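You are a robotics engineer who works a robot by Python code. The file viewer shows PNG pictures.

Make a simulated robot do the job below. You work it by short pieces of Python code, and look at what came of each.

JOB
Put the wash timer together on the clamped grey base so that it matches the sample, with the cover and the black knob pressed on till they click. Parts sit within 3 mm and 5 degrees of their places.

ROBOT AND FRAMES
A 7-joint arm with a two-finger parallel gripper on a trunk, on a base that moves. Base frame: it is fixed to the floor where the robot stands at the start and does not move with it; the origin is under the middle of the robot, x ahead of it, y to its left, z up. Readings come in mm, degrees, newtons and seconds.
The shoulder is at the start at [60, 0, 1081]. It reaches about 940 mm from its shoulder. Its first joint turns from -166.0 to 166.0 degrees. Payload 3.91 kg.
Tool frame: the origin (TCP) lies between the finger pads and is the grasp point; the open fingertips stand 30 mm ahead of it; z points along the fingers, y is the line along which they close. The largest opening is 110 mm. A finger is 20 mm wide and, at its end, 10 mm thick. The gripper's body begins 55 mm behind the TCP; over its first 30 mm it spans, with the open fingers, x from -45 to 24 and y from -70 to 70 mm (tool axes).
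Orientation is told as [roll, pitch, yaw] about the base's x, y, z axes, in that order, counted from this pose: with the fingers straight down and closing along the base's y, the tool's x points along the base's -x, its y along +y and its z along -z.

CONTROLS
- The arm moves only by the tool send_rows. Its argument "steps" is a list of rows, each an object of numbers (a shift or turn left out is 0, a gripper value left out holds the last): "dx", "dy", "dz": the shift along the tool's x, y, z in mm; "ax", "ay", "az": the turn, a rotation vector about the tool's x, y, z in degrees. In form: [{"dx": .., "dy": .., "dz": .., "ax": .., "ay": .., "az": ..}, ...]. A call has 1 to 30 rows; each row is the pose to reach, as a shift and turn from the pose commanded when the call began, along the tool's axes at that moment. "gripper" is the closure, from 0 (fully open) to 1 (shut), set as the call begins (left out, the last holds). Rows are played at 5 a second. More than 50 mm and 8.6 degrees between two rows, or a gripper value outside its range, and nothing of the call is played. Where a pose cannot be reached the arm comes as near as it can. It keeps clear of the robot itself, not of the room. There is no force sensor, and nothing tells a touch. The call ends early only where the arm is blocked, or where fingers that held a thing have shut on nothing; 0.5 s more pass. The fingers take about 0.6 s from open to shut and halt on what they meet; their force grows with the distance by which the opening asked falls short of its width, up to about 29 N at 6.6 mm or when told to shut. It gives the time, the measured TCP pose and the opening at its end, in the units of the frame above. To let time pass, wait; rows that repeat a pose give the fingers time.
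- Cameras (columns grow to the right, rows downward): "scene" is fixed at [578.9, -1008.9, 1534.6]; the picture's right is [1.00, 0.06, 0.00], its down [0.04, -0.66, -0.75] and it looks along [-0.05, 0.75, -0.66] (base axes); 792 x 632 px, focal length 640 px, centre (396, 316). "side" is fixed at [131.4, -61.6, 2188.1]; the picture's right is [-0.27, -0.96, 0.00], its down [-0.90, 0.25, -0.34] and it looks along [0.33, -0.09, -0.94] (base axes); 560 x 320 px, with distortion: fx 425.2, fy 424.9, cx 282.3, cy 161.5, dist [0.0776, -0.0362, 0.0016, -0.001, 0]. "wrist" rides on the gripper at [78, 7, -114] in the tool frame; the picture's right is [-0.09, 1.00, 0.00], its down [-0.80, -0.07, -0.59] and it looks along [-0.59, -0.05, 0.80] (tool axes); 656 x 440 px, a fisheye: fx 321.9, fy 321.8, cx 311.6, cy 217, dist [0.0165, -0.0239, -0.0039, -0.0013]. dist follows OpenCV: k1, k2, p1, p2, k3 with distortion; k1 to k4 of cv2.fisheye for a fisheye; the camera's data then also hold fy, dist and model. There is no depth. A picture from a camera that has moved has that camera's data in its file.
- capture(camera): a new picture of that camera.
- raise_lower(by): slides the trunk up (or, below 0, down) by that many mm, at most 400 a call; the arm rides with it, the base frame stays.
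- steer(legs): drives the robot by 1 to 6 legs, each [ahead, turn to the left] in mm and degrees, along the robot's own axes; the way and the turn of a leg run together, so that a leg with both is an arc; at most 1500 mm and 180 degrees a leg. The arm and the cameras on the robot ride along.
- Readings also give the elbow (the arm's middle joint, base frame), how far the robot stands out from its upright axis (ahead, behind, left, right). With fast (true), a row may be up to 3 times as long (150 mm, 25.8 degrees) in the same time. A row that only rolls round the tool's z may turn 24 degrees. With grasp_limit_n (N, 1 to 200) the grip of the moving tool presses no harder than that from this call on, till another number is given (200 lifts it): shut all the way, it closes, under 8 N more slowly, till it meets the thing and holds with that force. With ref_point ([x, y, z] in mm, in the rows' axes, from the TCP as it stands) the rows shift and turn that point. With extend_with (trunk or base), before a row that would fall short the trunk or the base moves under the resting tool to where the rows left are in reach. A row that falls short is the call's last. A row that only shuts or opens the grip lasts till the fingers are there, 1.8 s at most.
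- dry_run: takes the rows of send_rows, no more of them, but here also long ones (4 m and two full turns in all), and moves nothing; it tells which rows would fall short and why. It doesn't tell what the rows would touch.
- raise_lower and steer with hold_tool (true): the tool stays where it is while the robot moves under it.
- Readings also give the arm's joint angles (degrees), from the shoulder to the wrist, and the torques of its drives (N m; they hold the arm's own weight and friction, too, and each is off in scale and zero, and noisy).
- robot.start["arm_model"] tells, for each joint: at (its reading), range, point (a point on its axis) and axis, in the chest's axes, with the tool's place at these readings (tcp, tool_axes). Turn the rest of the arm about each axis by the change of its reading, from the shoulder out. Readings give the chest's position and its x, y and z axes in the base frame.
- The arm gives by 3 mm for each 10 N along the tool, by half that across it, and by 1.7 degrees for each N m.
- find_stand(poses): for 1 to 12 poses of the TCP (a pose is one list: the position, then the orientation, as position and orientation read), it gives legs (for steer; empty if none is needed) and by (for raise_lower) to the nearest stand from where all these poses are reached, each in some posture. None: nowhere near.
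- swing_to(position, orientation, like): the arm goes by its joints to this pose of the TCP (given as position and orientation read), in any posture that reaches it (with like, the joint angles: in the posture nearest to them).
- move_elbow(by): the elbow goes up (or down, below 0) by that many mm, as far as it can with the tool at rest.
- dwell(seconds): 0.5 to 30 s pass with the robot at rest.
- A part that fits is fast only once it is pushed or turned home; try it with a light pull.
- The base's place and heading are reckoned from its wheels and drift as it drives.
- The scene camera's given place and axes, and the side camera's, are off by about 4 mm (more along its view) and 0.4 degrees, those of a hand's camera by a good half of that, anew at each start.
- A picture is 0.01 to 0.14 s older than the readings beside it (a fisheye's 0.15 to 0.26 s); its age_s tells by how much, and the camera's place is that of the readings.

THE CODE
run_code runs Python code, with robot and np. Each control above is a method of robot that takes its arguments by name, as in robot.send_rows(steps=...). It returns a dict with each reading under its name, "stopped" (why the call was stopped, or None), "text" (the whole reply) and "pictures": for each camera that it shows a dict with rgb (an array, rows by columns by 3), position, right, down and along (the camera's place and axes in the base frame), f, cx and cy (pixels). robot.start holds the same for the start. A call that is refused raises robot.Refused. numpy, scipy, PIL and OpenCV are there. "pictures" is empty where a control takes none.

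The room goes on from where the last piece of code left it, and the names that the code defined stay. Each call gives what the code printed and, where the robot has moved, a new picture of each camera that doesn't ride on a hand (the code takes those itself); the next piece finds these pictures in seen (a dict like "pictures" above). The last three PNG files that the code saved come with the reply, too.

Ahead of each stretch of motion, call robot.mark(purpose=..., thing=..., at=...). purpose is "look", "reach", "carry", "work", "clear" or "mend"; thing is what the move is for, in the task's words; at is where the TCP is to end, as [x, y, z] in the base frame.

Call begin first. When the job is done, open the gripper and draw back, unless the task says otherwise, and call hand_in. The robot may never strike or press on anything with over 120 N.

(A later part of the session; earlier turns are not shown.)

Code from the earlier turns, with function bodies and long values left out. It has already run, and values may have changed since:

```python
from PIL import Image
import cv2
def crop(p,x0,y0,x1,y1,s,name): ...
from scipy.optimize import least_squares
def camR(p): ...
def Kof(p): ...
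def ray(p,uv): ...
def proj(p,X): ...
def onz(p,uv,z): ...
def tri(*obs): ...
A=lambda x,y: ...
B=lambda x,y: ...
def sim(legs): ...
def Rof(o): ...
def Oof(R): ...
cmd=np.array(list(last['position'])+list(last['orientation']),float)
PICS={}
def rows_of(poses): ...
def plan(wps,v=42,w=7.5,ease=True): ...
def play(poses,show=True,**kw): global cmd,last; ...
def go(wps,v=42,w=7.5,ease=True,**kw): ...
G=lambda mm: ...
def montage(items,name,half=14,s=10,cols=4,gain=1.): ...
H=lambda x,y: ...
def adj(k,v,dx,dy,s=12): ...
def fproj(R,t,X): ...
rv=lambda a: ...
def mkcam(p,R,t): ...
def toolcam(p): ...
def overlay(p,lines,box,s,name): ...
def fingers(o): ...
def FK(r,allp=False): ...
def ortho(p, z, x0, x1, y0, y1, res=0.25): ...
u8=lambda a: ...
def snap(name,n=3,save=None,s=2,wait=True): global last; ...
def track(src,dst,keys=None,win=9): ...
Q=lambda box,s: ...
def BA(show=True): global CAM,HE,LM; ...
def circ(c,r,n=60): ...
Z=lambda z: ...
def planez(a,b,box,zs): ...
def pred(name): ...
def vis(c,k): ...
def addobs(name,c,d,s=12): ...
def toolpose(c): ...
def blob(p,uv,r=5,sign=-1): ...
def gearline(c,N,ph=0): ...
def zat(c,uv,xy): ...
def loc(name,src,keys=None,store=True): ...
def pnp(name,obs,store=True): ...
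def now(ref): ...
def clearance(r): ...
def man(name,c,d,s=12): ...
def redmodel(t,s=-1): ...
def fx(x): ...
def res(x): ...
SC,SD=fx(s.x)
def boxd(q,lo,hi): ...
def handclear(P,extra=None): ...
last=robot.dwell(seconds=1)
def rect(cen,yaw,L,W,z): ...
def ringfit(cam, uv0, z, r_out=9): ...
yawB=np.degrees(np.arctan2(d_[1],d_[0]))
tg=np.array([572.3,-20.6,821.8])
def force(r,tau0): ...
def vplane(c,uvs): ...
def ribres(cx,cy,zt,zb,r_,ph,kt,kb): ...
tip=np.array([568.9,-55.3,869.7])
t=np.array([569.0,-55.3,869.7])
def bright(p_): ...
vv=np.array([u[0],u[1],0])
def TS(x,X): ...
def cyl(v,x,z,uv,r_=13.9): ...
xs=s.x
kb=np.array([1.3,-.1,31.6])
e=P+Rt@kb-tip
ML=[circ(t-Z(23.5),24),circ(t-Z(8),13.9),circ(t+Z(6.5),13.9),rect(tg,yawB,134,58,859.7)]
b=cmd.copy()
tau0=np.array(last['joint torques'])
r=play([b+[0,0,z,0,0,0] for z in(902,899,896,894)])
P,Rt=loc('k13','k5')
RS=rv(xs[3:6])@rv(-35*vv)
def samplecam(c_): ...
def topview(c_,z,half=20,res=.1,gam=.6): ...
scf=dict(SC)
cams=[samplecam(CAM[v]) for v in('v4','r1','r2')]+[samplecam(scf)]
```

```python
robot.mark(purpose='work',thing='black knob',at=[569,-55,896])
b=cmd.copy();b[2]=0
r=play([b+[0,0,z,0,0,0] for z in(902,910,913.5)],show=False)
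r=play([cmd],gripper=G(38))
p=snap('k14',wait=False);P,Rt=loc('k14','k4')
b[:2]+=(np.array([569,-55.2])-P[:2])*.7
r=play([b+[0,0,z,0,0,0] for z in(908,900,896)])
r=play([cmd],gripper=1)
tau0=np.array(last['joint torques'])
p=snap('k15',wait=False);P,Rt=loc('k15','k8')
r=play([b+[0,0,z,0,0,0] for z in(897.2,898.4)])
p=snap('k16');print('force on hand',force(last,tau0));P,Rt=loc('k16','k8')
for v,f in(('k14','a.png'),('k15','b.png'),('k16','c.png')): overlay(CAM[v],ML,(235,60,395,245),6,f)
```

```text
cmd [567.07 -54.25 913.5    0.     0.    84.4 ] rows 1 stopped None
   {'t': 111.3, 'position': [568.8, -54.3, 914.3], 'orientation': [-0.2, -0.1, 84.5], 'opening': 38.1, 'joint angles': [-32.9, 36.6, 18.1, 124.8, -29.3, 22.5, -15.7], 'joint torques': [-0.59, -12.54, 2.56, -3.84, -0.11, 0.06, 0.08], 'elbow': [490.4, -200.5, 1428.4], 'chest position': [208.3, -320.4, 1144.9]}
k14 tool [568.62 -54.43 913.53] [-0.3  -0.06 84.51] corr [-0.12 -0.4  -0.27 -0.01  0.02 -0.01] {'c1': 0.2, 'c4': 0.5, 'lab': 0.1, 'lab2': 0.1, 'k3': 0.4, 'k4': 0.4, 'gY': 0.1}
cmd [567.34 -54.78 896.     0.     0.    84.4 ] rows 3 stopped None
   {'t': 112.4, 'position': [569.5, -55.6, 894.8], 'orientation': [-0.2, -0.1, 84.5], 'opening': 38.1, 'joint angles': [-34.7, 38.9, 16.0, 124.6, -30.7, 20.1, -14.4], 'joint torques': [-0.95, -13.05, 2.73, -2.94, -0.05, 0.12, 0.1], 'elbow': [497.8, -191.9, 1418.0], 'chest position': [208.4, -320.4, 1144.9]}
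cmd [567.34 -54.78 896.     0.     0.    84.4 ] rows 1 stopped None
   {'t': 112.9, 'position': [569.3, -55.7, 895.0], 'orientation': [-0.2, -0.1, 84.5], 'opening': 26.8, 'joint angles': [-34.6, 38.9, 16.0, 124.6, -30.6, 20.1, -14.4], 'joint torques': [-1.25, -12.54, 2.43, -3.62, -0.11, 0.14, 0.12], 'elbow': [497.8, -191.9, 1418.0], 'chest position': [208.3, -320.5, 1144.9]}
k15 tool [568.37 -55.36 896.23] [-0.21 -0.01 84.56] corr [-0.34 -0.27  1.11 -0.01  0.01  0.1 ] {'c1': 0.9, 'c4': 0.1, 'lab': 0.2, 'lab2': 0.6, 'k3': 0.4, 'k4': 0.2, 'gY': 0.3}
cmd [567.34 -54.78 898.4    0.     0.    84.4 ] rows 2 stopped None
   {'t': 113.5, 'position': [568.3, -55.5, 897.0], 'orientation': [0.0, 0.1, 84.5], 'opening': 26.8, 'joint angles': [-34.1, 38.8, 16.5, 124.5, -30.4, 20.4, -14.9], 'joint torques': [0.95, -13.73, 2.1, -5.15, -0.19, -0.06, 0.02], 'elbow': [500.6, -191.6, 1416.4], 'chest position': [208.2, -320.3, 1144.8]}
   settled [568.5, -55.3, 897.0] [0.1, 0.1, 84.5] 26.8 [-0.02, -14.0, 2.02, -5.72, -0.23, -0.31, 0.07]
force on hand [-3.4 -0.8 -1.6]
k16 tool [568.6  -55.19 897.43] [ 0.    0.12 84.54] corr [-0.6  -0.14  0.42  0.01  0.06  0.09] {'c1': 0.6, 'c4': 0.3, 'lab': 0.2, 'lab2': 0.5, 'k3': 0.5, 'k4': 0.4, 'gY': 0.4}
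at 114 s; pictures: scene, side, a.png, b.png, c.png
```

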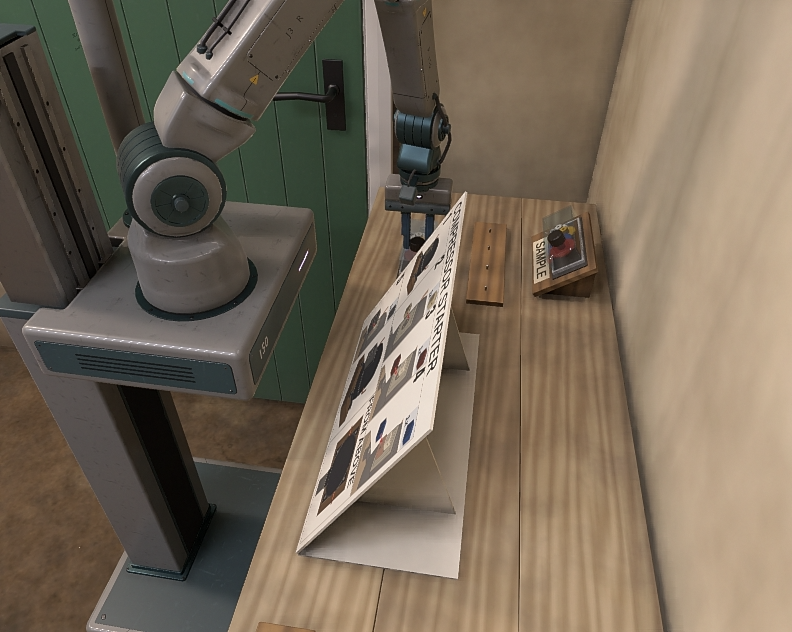

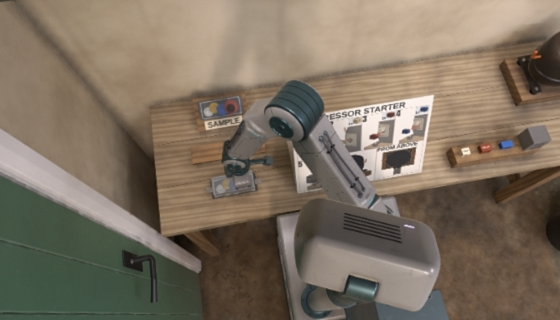

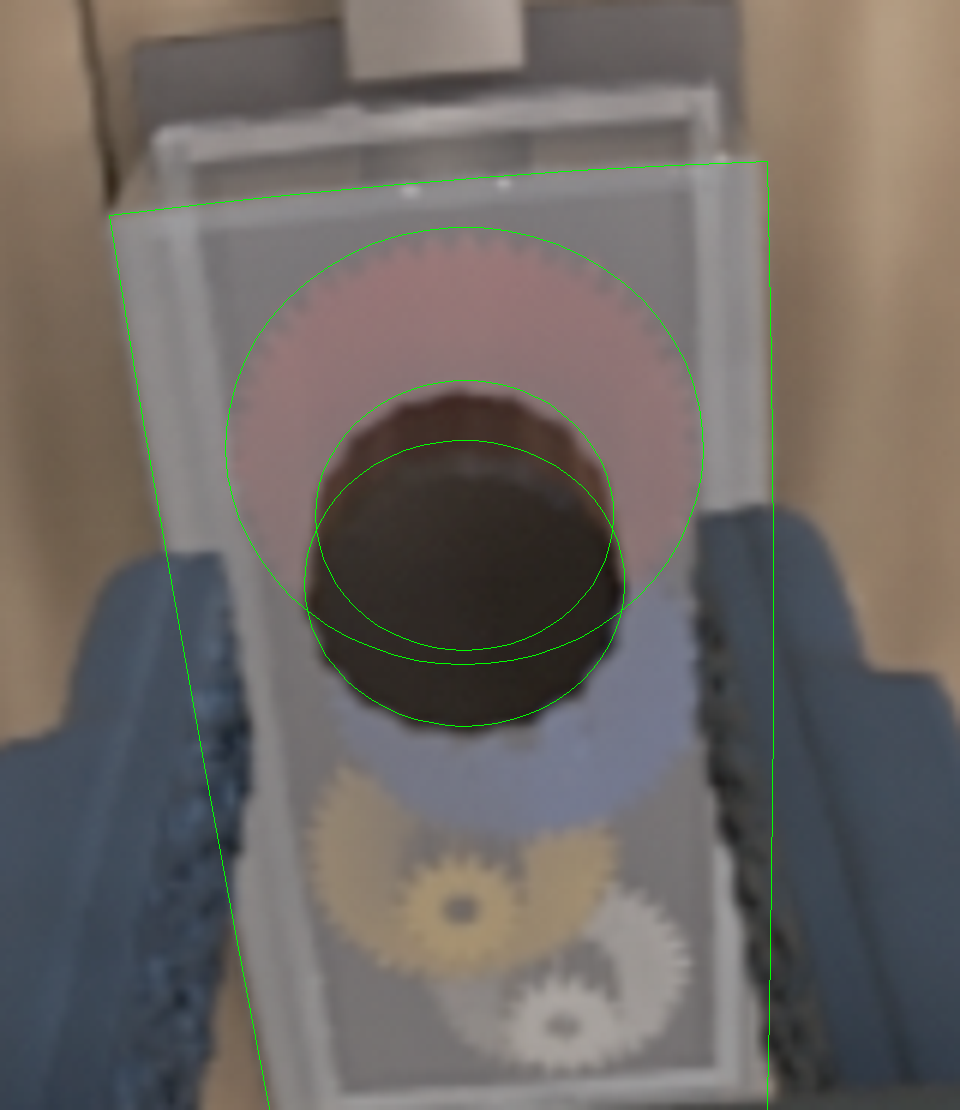

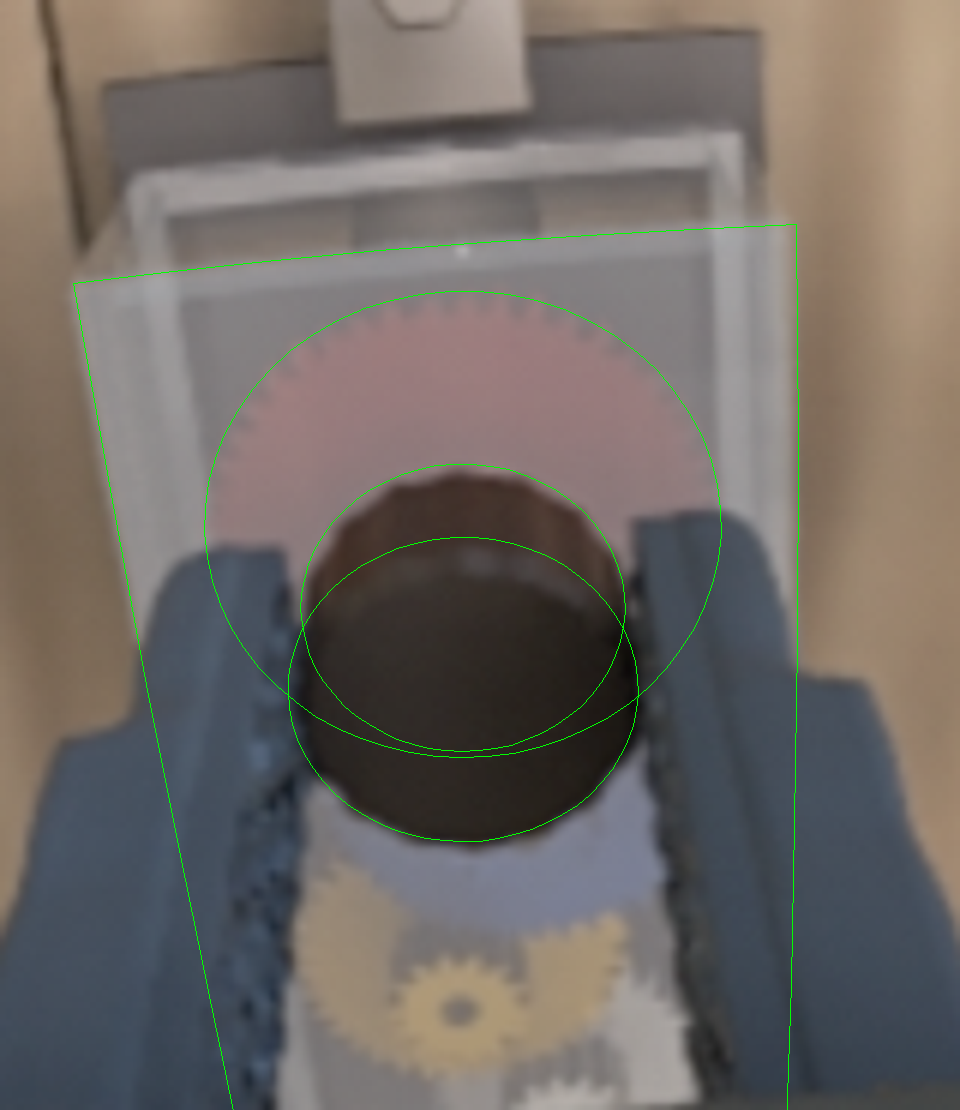

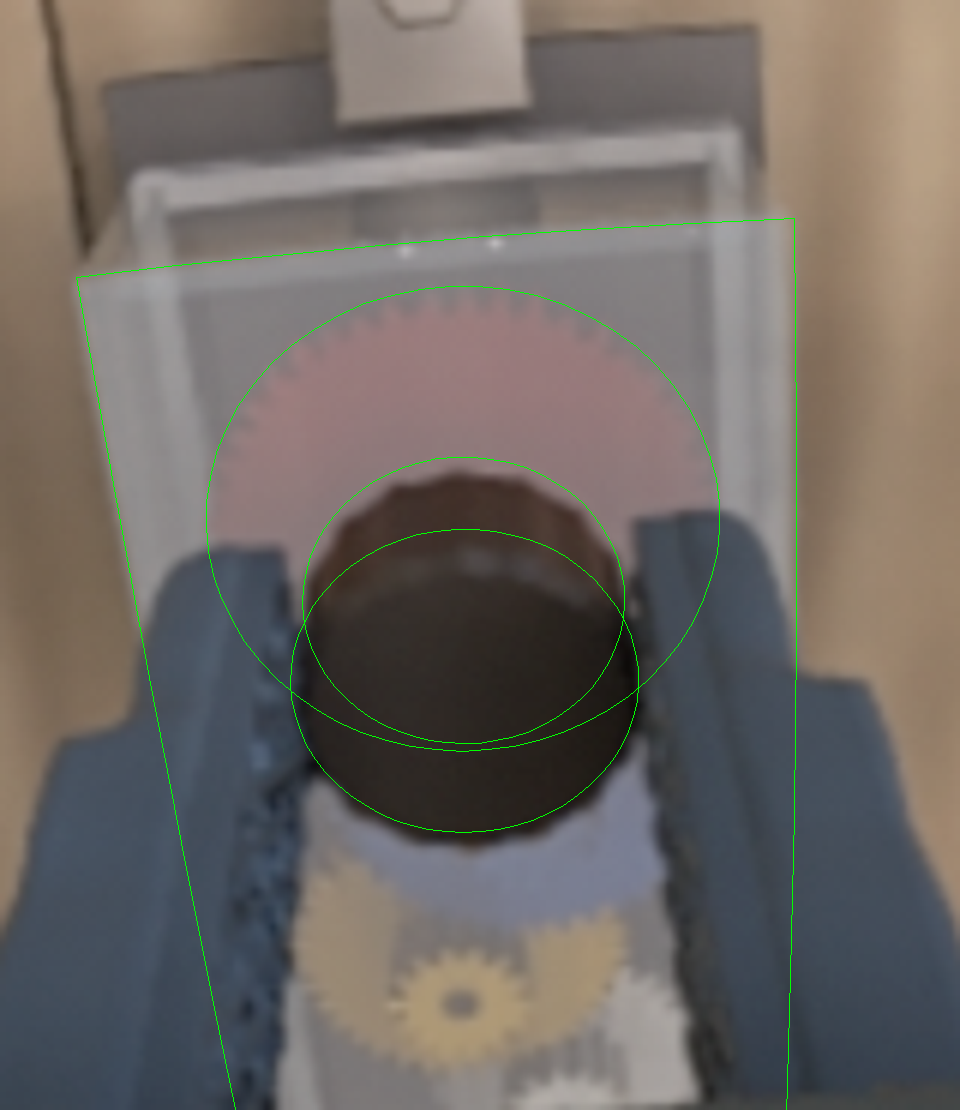

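```python
def shift(a,b,mask,ch):
    A_,B_=[cv2.GaussianBlur(ch(PICS[v]['rgbf']).astype(np.float32),(0,0),.8) for v in(a,b)]
    yy,xx=np.nonzero(mask);from scipy.ndimage import map_coordinates as mc
    s=least_squares(lambda x:mc(B_,[yy+x[1],xx+x[0]],order=3,output=float)*x[2]+x[3]-A_[yy,xx],[0.01,0.01,1,0]);return s.x[:2].round(2)
def ringmask(c_,cen,r0,r1,cond):
    yy,xx=np.mgrid[:440,:656];m=np.zeros((440,656),np.uint8)
    cv2.fillPoly(m,[proj(c_,circ(cen,r1)).round().astype(np.int32)],1)
    if r0: cv2.fillPoly(m,[proj(c_,circ(cen,r0)).round().astype(np.int32)],0)
    return (m>0)&cond(xx,yy)
def report(a,b):
    c_=CAM[a];grey=lambda I:I.mean(2);red=lambda I:I[...,0]-I[...,1]
    print(a,b,'red wheel',shift(a,b,ringmask(c_,t-Z(23.5),19,27,lambda x,y:y<140),red),'knob',shift(a,b,ringmask(c_,t+Z(7),10,18,lambda x,y:y>191),grey),
     'yellow',shift(a,b,ringmask(c_,LM['gY'],0,12,lambda x,y:y<240),lambda I:I[...,0]-I[...,2]),'clamp',shift(a,b,ringmask(c_,(LM['k3']+LM['k4'])/2-[1,10,0],0,14,lambda x,y:y>0),grey))
report('k15','k16');report('k7','k8');report('k12','k13');report('k7','k10')
Image.fromarray(u8(128+5*(PICS['k16']['rgbf']-PICS['k15']['rgbf']))[40:245,235:395]).resize((800,1025),Image.BICUBIC).save('a.png')
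```

```text
k15 k16 red wheel [0.05 0.  ] knob [-0.05 -0.05] yellow [ 0.27 -1.17] clamp [-0.05 -0.32]
k7 k8 red wheel [ 0.08 -1.94] knob [-0.07  0.08] yellow [-0.69 -3.59] clamp [-0.16 -0.5 ]
k12 k13 red wheel [ 0.17 -0.02] knob [ 0.46 -1.53] yellow [0.  0.3] clamp [ 0.44 -0.14]
k7 k10 red wheel [ 0.45 -0.58] knob [-0.03  0.11] yellow [-0.12 -1.21] clamp [ 0.45 -0.62]
at 114 s; pictures: a.png
```

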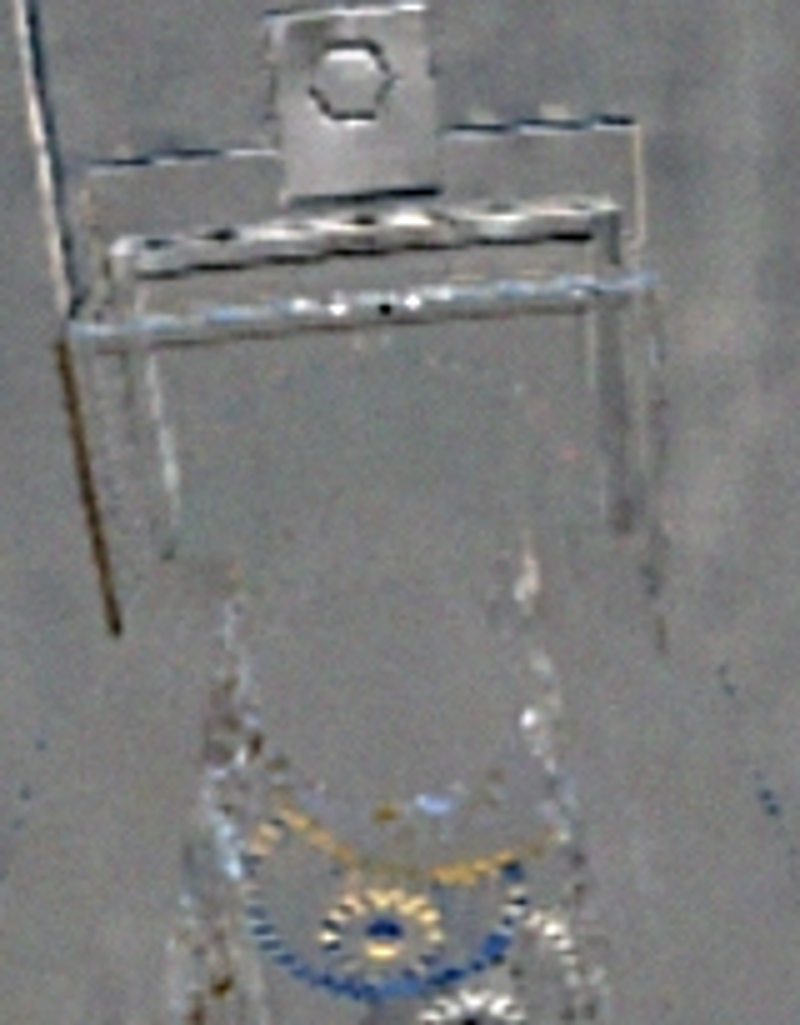

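```python
tauF=np.array([-0.4,-12.65,2.55,-3.4,-0.12,0.06,0.05])
b=cmd.copy()
r=play([b+[dx,dy,dz,0,0,0] for dx,dy,dz in((-.3,-.05,.4),(-.6,-.1,.8),(-.6,-.1,1.2),(-.6,-.1,1.5))])
p=snap('k17');print('force on hand',force(last,tauF));P,Rt=loc('k17','k8')
report('k15','k17');report('k16','k17')
Image.fromarray(u8(128+5*(PICS['k17']['rgbf']-PICS['k15']['rgbf']))[40:245,235:395]).resize((800,1025),Image.BICUBIC).save('a.png')
```

```text
cmd [566.74 -54.88 899.9    0.     0.    84.4 ] rows 4 stopped None
   {'t': 115.3, 'position': [568.3, -56.0, 900.5], 'orientation': [-0.2, 0.0, 84.5], 'opening': 26.8, 'joint angles': [-34.2, 38.2, 16.5, 124.8, -30.4, 20.6, -14.7], 'joint torques': [-0.72, -13.27, 2.34, -3.05, -0.09, 0.12, 0.11], 'elbow': [494.0, -194.5, 1419.8], 'chest position': [208.5, -320.3, 1145.0]}
   settled [567.9, -56.0, 900.6] [-0.2, 0.0, 84.5] 26.8 [-0.43, -12.49, 2.66, -3.42, -0.11, 0.04, 0.07]
force on hand [ 0.  -0.2  0.3]
k17 tool [567.79 -55.49 900.4 ] [-0.28 -0.08 84.52] corr [-0.02  0.29 -0.67  0.01  0.06  0.04] {'c1': 0.3, 'c4': 0.4, 'lab': 0.1, 'lab2': 0.3, 'k3': 0.2, 'k4': 0.7, 'gY': 0.1}
k15 k17 red wheel [-0.43 -1.61] knob [-0.1  -0.08] yellow [-0.74 -3.55] clamp [-0.97 -0.73]
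k16 k17 red wheel [-0.5  -1.61] knob [-0.06 -0.03] yellow [-0.95 -2.37] clamp [-0.93 -0.39]
at 116 s; pictures: scene, side, a.png
```

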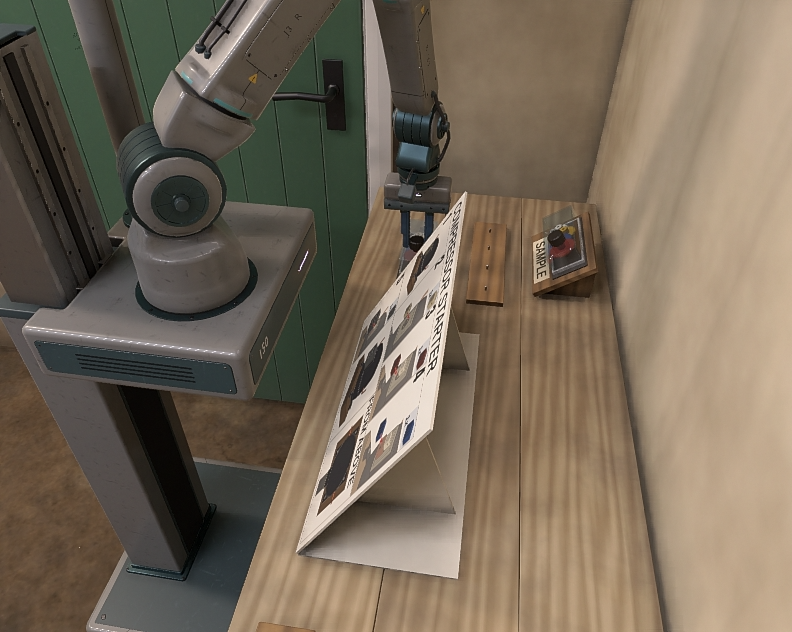

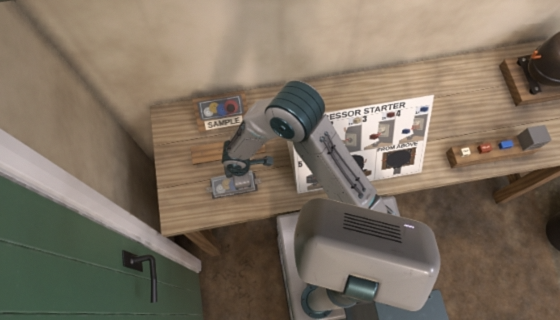

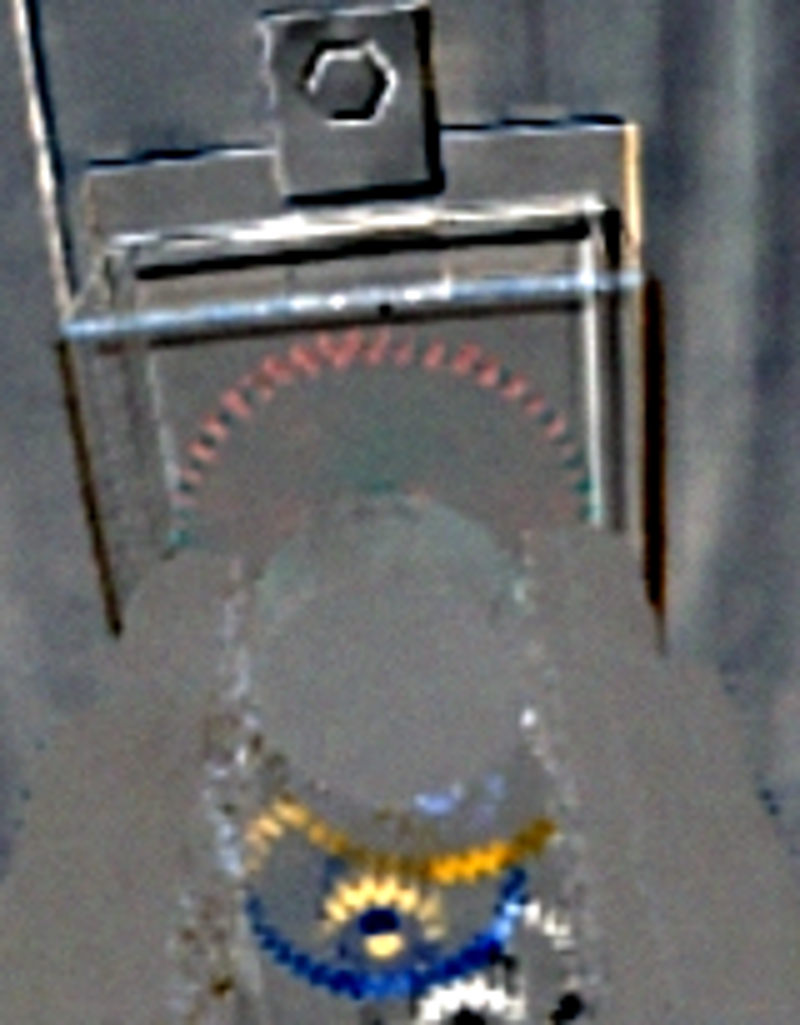

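```python
from scipy.ndimage import map_coordinates as mc
def contour(c_,cen,angs,r0=13.6,w=2.2):
    g=(c_['rgbf'].mean(2)/255)**1.0;pts=[]
    for a in angs:
        rs=np.linspace(r0-w,r0+w,89);X=np.array(cen)+np.c_[rs*np.cos(a),rs*np.sin(a),0*rs];uv=proj(c_,X);v_=mc(g,[uv[:,1],uv[:,0]],order=1)
        lo=v_[:30].min();hi=np.median(v_[-20:]);m=(lo+hi)/2;i0=np.argmin(v_[:50]);i=i0+np.argmax(v_[i0:]>m);pts.append(X[i,:2])
    return np.array(pts)
def knobfit(c_,z,cen0,span=92):
    d=np.array(cen0)-c_['position'][:2];a0=np.arctan2(d[1],d[0]);angs=a0+np.radians(np.arange(-span,span,1.5));cen=np.array(cen0,float)
    for it in range(3):
        pts=contour(c_,[*cen,z],angs)
        def f(x):
            q_=pts-x[:2];a=np.arctan2(q_[:,1],q_[:,0]);return np.linalg.norm(q_,axis=1)-x[2]-x[3]*np.cos(16*a)-x[4]*np.sin(16*a)
        s=least_squares(f,[*cen,13.4,0,0],loss='soft_l1',f_scale=.1);cen=s.x[:2]
    return (s.x[:2]-[569.05,-55.4]).round(2),'r',s.x[2].round(3),'rib',np.hypot(*s.x[3:]).round(2),'rms',s.fun.std().round(2),'dist',round(abs(c_['position'][2]-z))
for v in('v3','v4','r1','r2'): print('sample',v,knobfit(samplecam(CAM[v]),876.2,[569.05,-55.6]))
for v in('k11','k14'): print('mine',v,knobfit(CAM[v],876.2,[569.05,-54.5]))
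print('table',knobfit(CAM['k1'],834,[780.1,-628]))
scf['rgbf']=np.mean([robot.capture(camera='scene')['pictures']['scene']['rgb'].astype(float) for i in range(8)],0);scf['rgb']=u8(scf['rgbf'])
P,Rt=toolpose(CAM['k17']);W=lambda l:np.array(l,float)@Rt.T+P
FL=[W(l) for l in fingers(27.8)]+[rect(tg,yawB,134,58,859.7)]
for f,(x_,z_) in(('a.png',(-1,20)),('b.png',(.3,17.5))): overlay(scf,FL+[W(circ([x_,0,z_+h],13.4)) for h in(0,14.5)],(390,215,445,275),16,f)
```

```text
sample v3 (array([-0.04, -0.49]), 'r', np.float64(13.741), 'rib', np.float64(0.3), 'rms', np.float64(0.22), 'dist', 159)
sample v4 (array([-0.04, -0.43]), 'r', np.float64(13.739), 'rib', np.float64(0.27), 'rms', np.float64(0.22), 'dist', 158)
sample r1 (array([-0.42, -0.3 ]), 'r', np.float64(13.575), 'rib', np.float64(0.22), 'rms', np.float64(0.22), 'dist', 151)
sample r2 (array([-0.04, -0.29]), 'r', np.float64(13.653), 'rib', np.float64(0.17), 'rms', np.float64(0.15), 'dist', 128)
mine k11 (array([-0.02,  1.07]), 'r', np.float64(13.776), 'rib', np.float64(0.25), 'rms', np.float64(0.06), 'dist', 130)
mine k14 (array([0.13, 1.06]), 'r', np.float64(13.75), 'rib', np.float64(0.27), 'rms', np.float64(0.06), 'dist', 151)
table (array([ 211.28, -572.81]), 'r', np.float64(13.769), 'rib', np.float64(0.28), 'rms', np.float64(0.07), 'dist', 165)
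at 116 s; pictures: a.png, b.png
```

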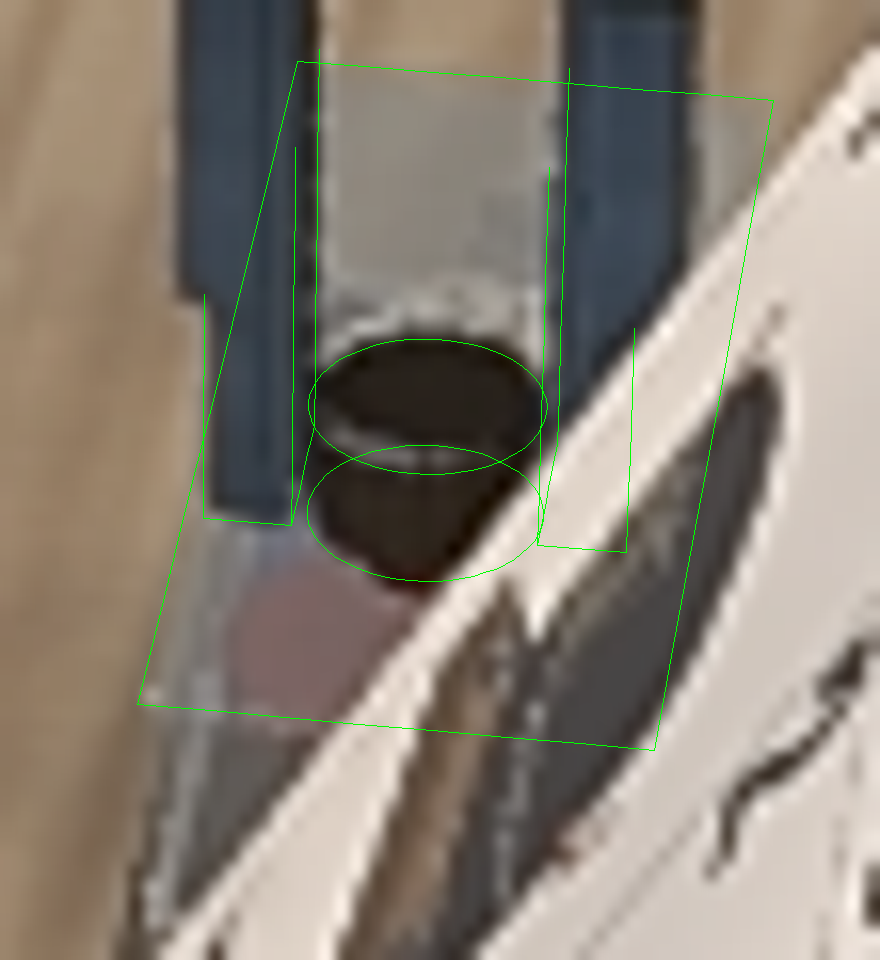

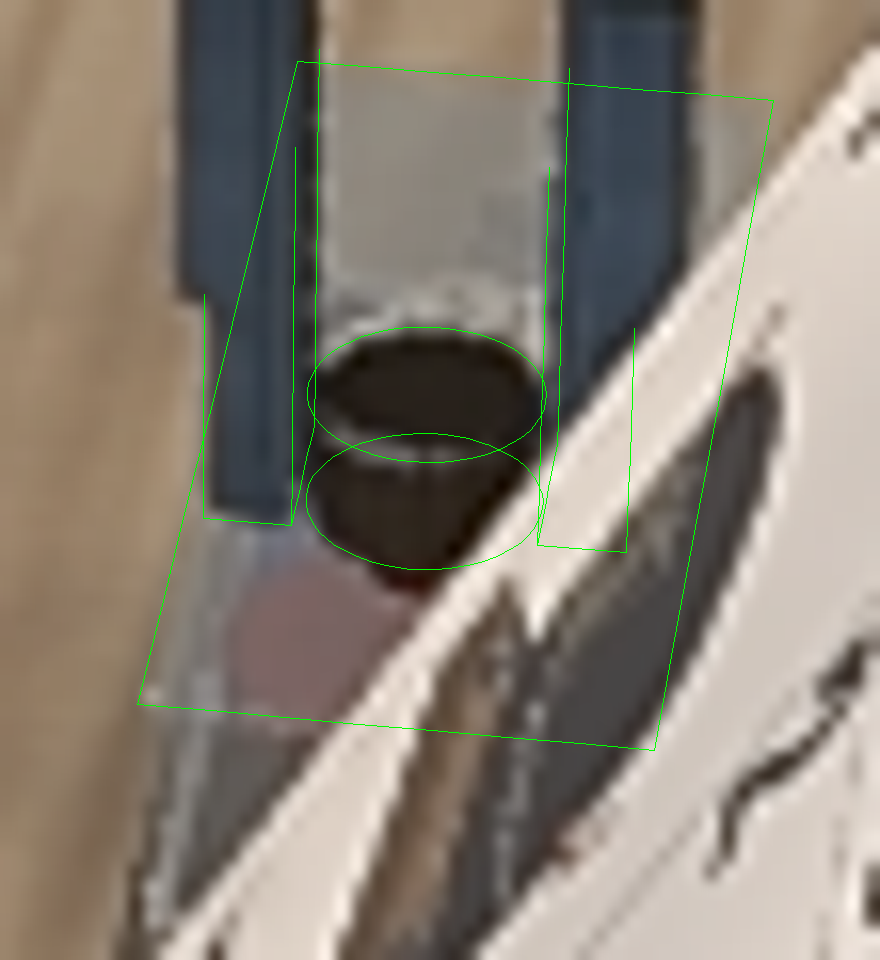

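```python
robot.mark(purpose='mend',thing='black knob',at=[569,-55.3,896])
b=cmd.copy();b[2]=0;b[0]+=.5
r=play([b+[0,0,z,0,0,0] for z in(905,911.5,915,912,908.5)])
p=snap('k18');P,Rt=loc('k18','k5');kb=np.array([-.3,-.05,34.8]);tip=np.array([568.95,-55.2,869.7]);e=P+Rt@kb-tip;print('knob-tip',e)
tau0=np.array(last['joint torques'])
assert np.hypot(*e[:2])<1.4
b[:2]-=e[:2]*.6
r=play([b+[0,0,z,0,0,0] for z in(907,904.5,901.5,898.5,897)]);f=force(r,tau0);print('force on hand',f)
assert f[2]<4
robot.mark(purpose='work',thing='black knob',at=[569,-55.3,896])
r=play([b+[0,0,z,0,0,0] for z in(895,892.5,890,888.3)]);print('force on hand',force(r,tau0))
p=snap('k19',wait=False);P,Rt=loc('k19','k8');print(P+Rt@kb-tip);report('k15','k19')
overlay(CAM['k19'],ML,(235,60,395,245),6,'a.png')
```

```text
cmd [567.24 -54.88 908.5    0.     0.    84.4 ] rows 5 stopped None
   {'t': 117.0, 'position': [568.3, -57.6, 907.1], 'orientation': [-0.2, -0.1, 84.5], 'opening': 26.8, 'joint angles': [-33.3, 37.2, 17.4, 125.0, -29.8, 21.5, -15.4], 'joint torques': [-0.93, -12.63, 2.41, -3.11, -0.17, 0.02, 0.11], 'elbow': [494.1, -196.4, 1425.5], 'chest position': [208.4, -320.4, 1144.9]}
   settled [568.3, -57.5, 907.0] [-0.2, 0.0, 84.5] 26.8 [-0.41, -12.57, 2.51, -3.77, -0.13, 0.07, 0.07]
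k18 tool [568.66 -56.6  907.77] [-0.26 -0.02 84.53] corr [0.09 0.13 0.59 0.01 0.01 0.1 ] {'c1': 0.4, 'c4': 0.4, 'lab': 0.3, 'lab2': 0.3, 'k3': 0.5, 'k4': 0.6, 'gY': 0.3}
knob-tip [-0.05082534 -1.10401884  3.27454718]
cmd [567.27 -54.22 897.     0.     0.    84.4 ] rows 5 stopped None
   {'t': 118.8, 'position': [569.3, -54.9, 895.8], 'orientation': [-0.2, 0.0, 84.5], 'opening': 26.8, 'joint angles': [-34.4, 38.8, 16.1, 124.5, -30.6, 20.3, -14.6], 'joint torques': [-1.21, -12.54, 2.34, -3.49, -0.17, -0.03, 0.12], 'elbow': [492.9, -194.3, 1415.3], 'chest position': [208.3, -320.4, 1144.9]}
force on hand [ 0.4 -0.4  0.5]
cmd [567.27 -54.22 888.3    0.     0.    84.4 ] rows 4 stopped None
   {'t': 119.7, 'position': [569.2, -55.4, 894.4], 'orientation': [-0.3, 0.0, 84.4], 'opening': 26.8, 'joint angles': [-35.0, 39.2, 15.7, 124.3, -30.8, 19.9, -14.1], 'joint torques': [-1.72, -7.08, 1.24, -0.66, -0.18, -0.54, 0.05], 'elbow': [495.9, -189.2, 1415.6], 'chest position': [206.2, -320.8, 1144.6]}
force on hand [ 0.8 -1.8 16.5]
k19 tool [568.38 -55.06 894.68] [-0.35 -0.07 84.51] corr [-0.39 -0.02  0.07  0.    0.08  0.11] {'c1': 0.7, 'c4': 0.3, 'lab': 0.1, 'lab2': 0.6, 'k3': 0.4, 'k4': 0.3, 'gY': 0.2}
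[-0.27994474  0.44968735 -9.81786765]
k15 k19 red wheel [-0.01  1.09] knob [-0.02  0.08] yellow [0.34 1.07] clamp [ 0.07 -0.15]
at 120 s; pictures: scene, side, a.png
```

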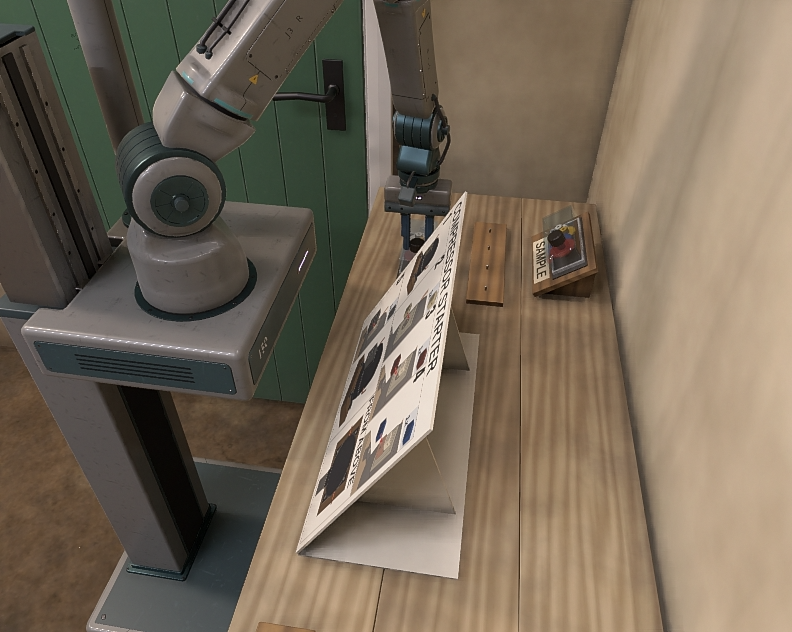

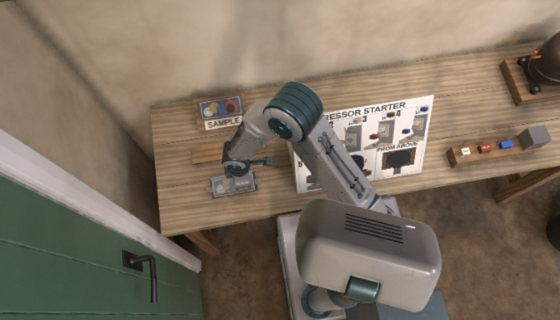

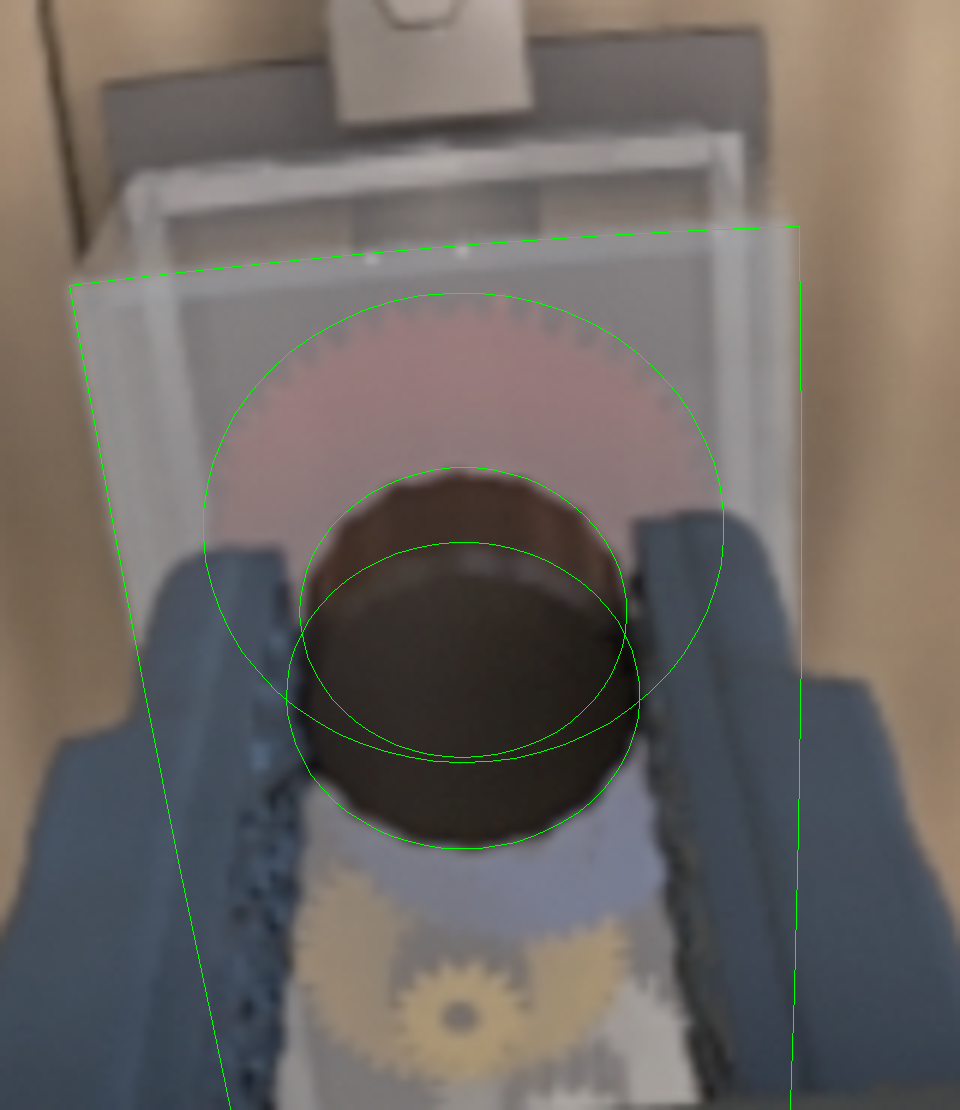

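```python
def faredge(c_):
    d=np.array([569.05,-55.4])-c_['position'][:2];a0=np.arctan2(d[1],d[0]);angs=a0+np.radians(np.arange(-45,45,1.5))
    pts=contour(c_,[569.05,-54.9,876.2],angs);return ((np.linalg.norm(pts-[569.05,-55.4],axis=1)-13.75).mean()/np.cos(angs-a0).mean()).round(2)
print({v:faredge(CAM[v]) for v in('k7','k10','k11','k14','k15','k19')},'sample',[faredge(samplecam(CAM[v])) for v in('v4','r1','r2')])
b=cmd.copy();b[2]=0;b[0]-=.4
r=play([b+[0,0,z,0,0,0] for z in(891.5,894,895,895.6,896.1,896.6)])
p=snap('k20');print('force on hand',force(last,tauF));P,Rt=loc('k20','k8')
report('k19','k20')
Image.fromarray(u8(128+5*(PICS['k20']['rgbf']-PICS['k19']['rgbf']))[40:245,235:395]).resize((800,1025),Image.BICUBIC).save('a.png')
```

```text
{'k7': np.float64(0.39), 'k10': np.float64(1.4), 'k11': np.float64(1.07), 'k14': np.float64(1.03), 'k15': np.float64(0.85), 'k19': np.float64(0.16)} sample [np.float64(-0.25), np.float64(-0.45), np.float64(-0.29)]
cmd [566.87 -54.22 896.6    0.     0.    84.4 ] rows 6 stopped None
   {'t': 121.0, 'position': [568.4, -54.9, 895.3], 'orientation': [-0.2, 0.0, 84.5], 'opening': 26.8, 'joint angles': [-34.7, 38.9, 16.0, 124.5, -30.6, 20.2, -14.4], 'joint torques': [-0.29, -14.07, 3.07, -3.67, -0.09, -0.03, 0.07], 'elbow': [496.4, -192.4, 1417.1], 'chest position': [207.5, -321.3, 1144.9]}
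   settled [568.4, -54.9, 895.3] [-0.2, 0.0, 84.5] 26.8 [-0.57, -13.4, 2.94, -4.18, -0.14, -0.08, 0.05]
force on hand [-0.4 -0.7 -1.8]
k20 tool [568.3  -54.63 895.75] [-0.32 -0.02 84.52] corr [-0.54  0.3   0.37  0.02  0.08  0.07] {'c1': 0.7, 'c4': 0.4, 'lab': 0.1, 'lab2': 0.6, 'k3': 0.2, 'k4': 0.4, 'gY': 0.4}
k19 k20 red wheel [0.01 0.  ] knob [0.01 0.01] yellow [-0.34 -1.37] clamp [-0.24 -0.84]
at 122 s; pictures: scene, side, a.png
```

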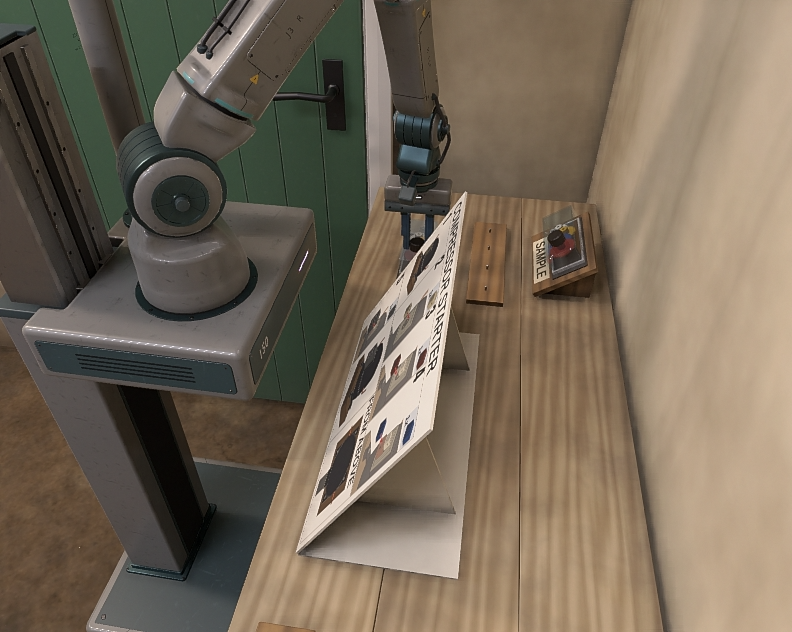

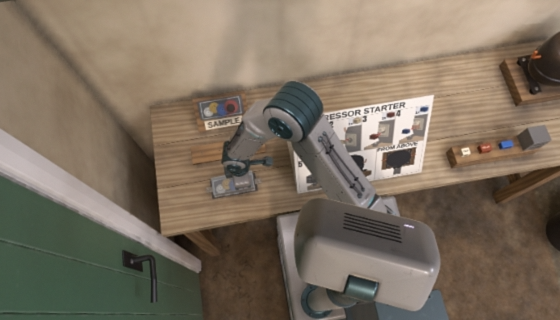

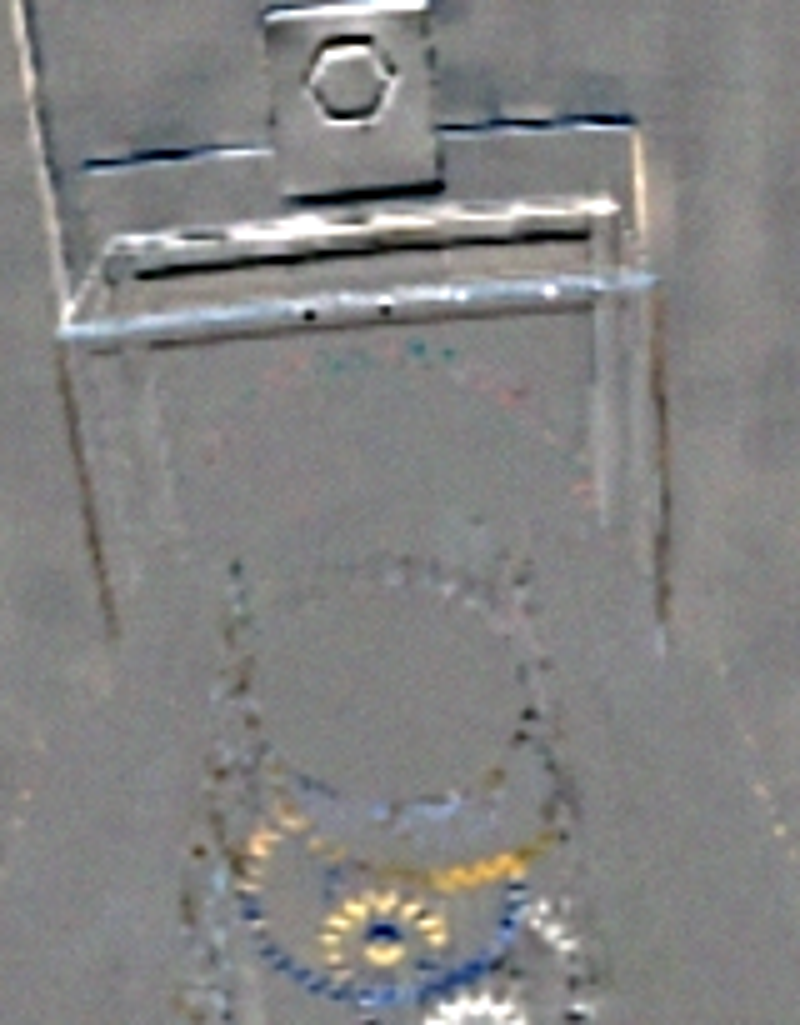

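```python
b=cmd.copy();b[2]=0
r=play([b+[0,0,z,0,0,0] for z in(897.2,897.8,898.3,898.7)])
p=snap('k21');print('force on hand',force(last,tauF));P,Rt=loc('k21','k8')
report('k19','k21')
Image.fromarray(u8(128+5*(PICS['k21']['rgbf']-PICS['k19']['rgbf']))[40:245,235:395]).resize((800,1025),Image.BICUBIC).save('a.png')
```

```text
cmd [566.87 -54.22 898.7    0.     0.    84.4 ] rows 4 stopped None
   {'t': 122.8, 'position': [569.2, -54.0, 897.4], 'orientation': [-0.2, -0.1, 84.5], 'opening': 26.8, 'joint angles': [-34.3, 38.6, 16.3, 124.5, -30.4, 20.5, -14.7], 'joint torques': [-0.19, -12.49, 2.71, -3.28, -0.12, 0.17, 0.06], 'elbow': [496.4, -194.6, 1420.3], 'chest position': [207.6, -321.3, 1145.1]}
   settled [568.8, -54.1, 897.2] [-0.2, 0.0, 84.5] 26.8 [-0.58, -12.79, 2.48, -3.44, -0.13, 0.07, 0.07]
force on hand [ 0.   0.  -0.4]
k21 tool [569.04 -54.91 898.53] [-0.24 -0.01 84.52] corr [ 0.06 -0.4   0.86 -0.01  0.   -0.  ] {'c1': 0.4, 'c4': 0.4, 'lab': 0.1, 'lab2': 0.2, 'k3': 0.5, 'k4': 0.7, 'gY': 0.3}
k19 k21 red wheel [ 1.21 -2.88] knob [-0.02 -0.03] yellow [ 0.63 -3.84] clamp [ 0.89 -1.29]
at 123 s; pictures: scene, side, a.png
```

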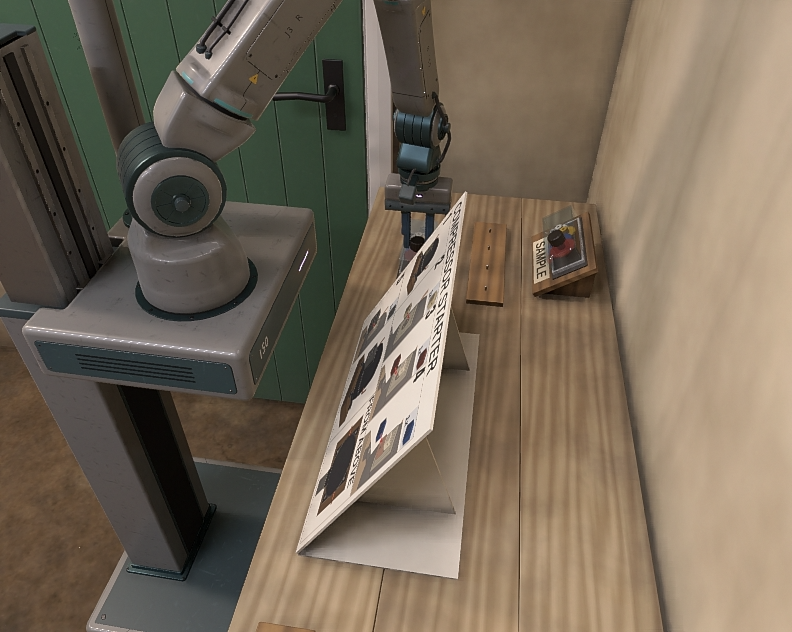

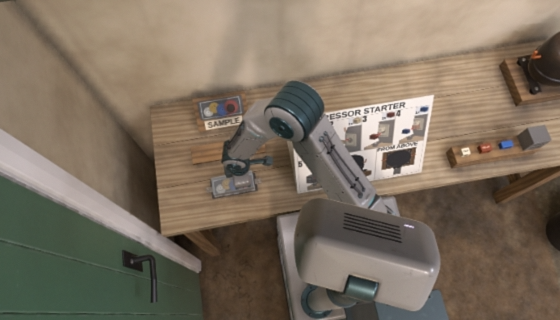

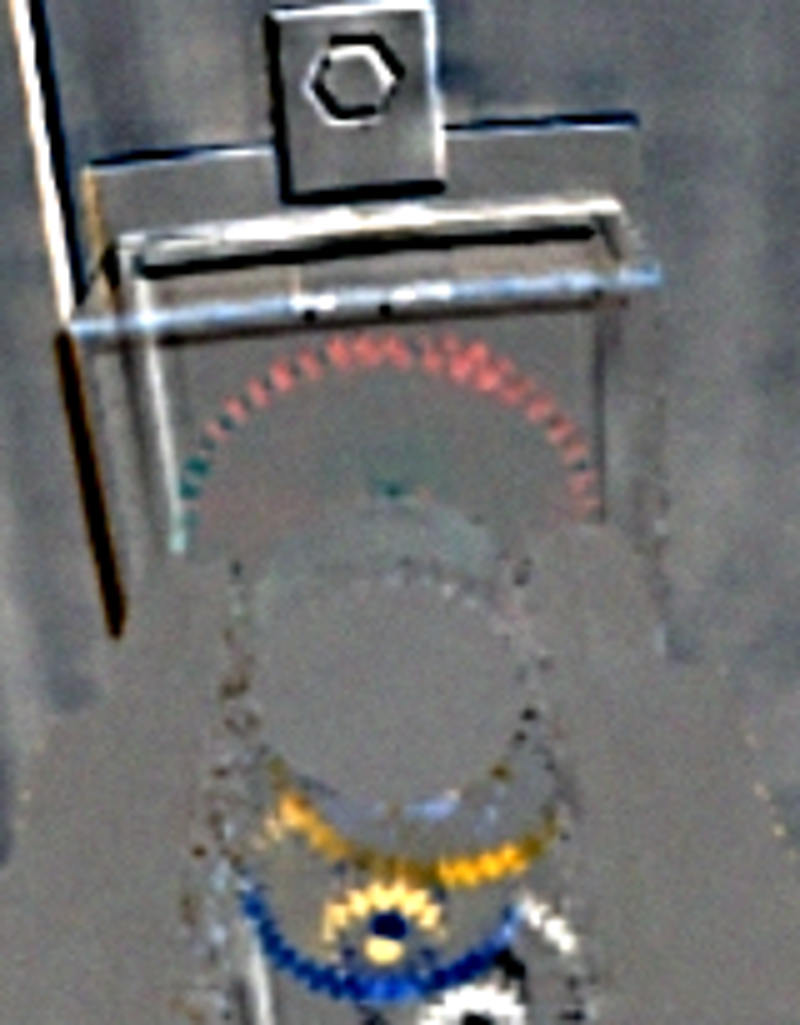

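```python
def wheelfit(c_,z=846.2):
    I=c_['rgbf'];g=(I[...,0]-I[...,1]);d=c_['position'][:2]-[569.05,-55.4];a0=np.arctan2(d[1],d[0]);cen=np.array([569.05,-55.4])
    angs=a0+np.radians(np.arange(-82,82,360/46));R_=[]
    for a in angs:
        aa=a+np.radians(np.linspace(-.5,.5,12,endpoint=False)*360/46);rs=np.linspace(20.3,25.3,51)
        X=np.c_[cen[0]+np.outer(rs,np.cos(aa)).ravel(),cen[1]+np.outer(rs,np.sin(aa)).ravel(),np.full(51*12,z)];uv=proj(c_,X)
        v_=mc(g,[uv[:,1],uv[:,0]],order=1).reshape(51,12).mean(1);v_=(v_-v_[-5:].mean())/(v_[:6].mean()-v_[-5:].mean());R_.append(20.3+np.clip(v_,0,1).sum()*.1)
    R_=np.array(R_);Am=np.c_[np.cos(angs),np.sin(angs)]
    return np.linalg.lstsq(Am,R_-23.0,rcond=None)[0],np.linalg.lstsq(np.c_[Am,np.ones(len(R_))],R_,rcond=None)[0].round(2),-d/np.linalg.norm(d)
for nme,c_ in [('S '+v,samplecam(CAM[v])) for v in('v4','r1','r2')]+[(v,CAM[v]) for v in('k7','k10','k11','k14','k15','k16','k19','k20')]:
    w,wf,d=wheelfit(c_);dd=c_['position']-[569,-55.4,876];par=np.hypot(*dd[:2])/dd[2]
    print(nme,'wheel',w.round(2),wf,'knob',faredge(c_),'rel',(faredge(c_)-w@d).round(2),'parallax',par.round(2),'=> mm',((faredge(c_)-w@d)/par).round(1))
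report('k10','k11');report('k11','k15')
```

```text
S v4 wheel [-0.02 -0.18] [ 0.1  -0.13 23.1 ] knob -0.25 rel -0.16 parallax 0.24 => mm -0.7
S r1 wheel [-0.3 -0.2] [-0.14  0.05 23.24] knob -0.45 rel -0.13 parallax 0.53 => mm -0.2
S r2 wheel [-0.08 -0.19] [ 0.14  0.06 23.26] knob -0.29 rel -0.09 parallax 0.68 => mm -0.1
k7 wheel [-0.03  0.12] [ 0.12  0.7  23.48] knob 0.39 rel 0.28 parallax 0.57 => mm 0.5
k10 wheel [-0.09  0.36] [ 0.04  0.89 23.43] knob 1.4 rel 1.07 parallax 0.56 => mm 1.9
k11 wheel [-0.07 -0.05] [-0.04  0.04 23.08] knob 1.07 rel 1.13 parallax 0.57 => mm 2.0
k14 wheel [-0.03  0.28] [ 0.03  0.5  23.18] knob 1.03 rel 0.76 parallax 0.5 => mm 1.5
k15 wheel [-0.04 -0.15] [ 0.06  0.26 23.33] knob 0.85 rel 1.0 parallax 0.57 => mm 1.8
k16 wheel [-0.03  0.17] [ 0.14  0.87 23.56] knob 1.59 rel 1.42 parallax 0.56 => mm 2.6
k19 wheel [0.05 0.22] [ 0.16  0.67 23.37] knob 0.16 rel -0.06 parallax 0.57 => mm -0.1
k20 wheel [-0.05  0.65] [ 0.09  1.17 23.43] knob 1.23 rel 0.61 parallax 0.56 => mm 1.1
k10 k11 red wheel [0.3  1.02] knob [0.71 2.12] yellow [0.35 1.98] clamp [0.14 1.43]
k11 k15 red wheel [-0.89  0.2 ] knob [-0.25 -2.42] yellow [-0.67 -1.67] clamp [-0.62  1.29]
at 123 s; pictures: none, as the robot has not moved
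```

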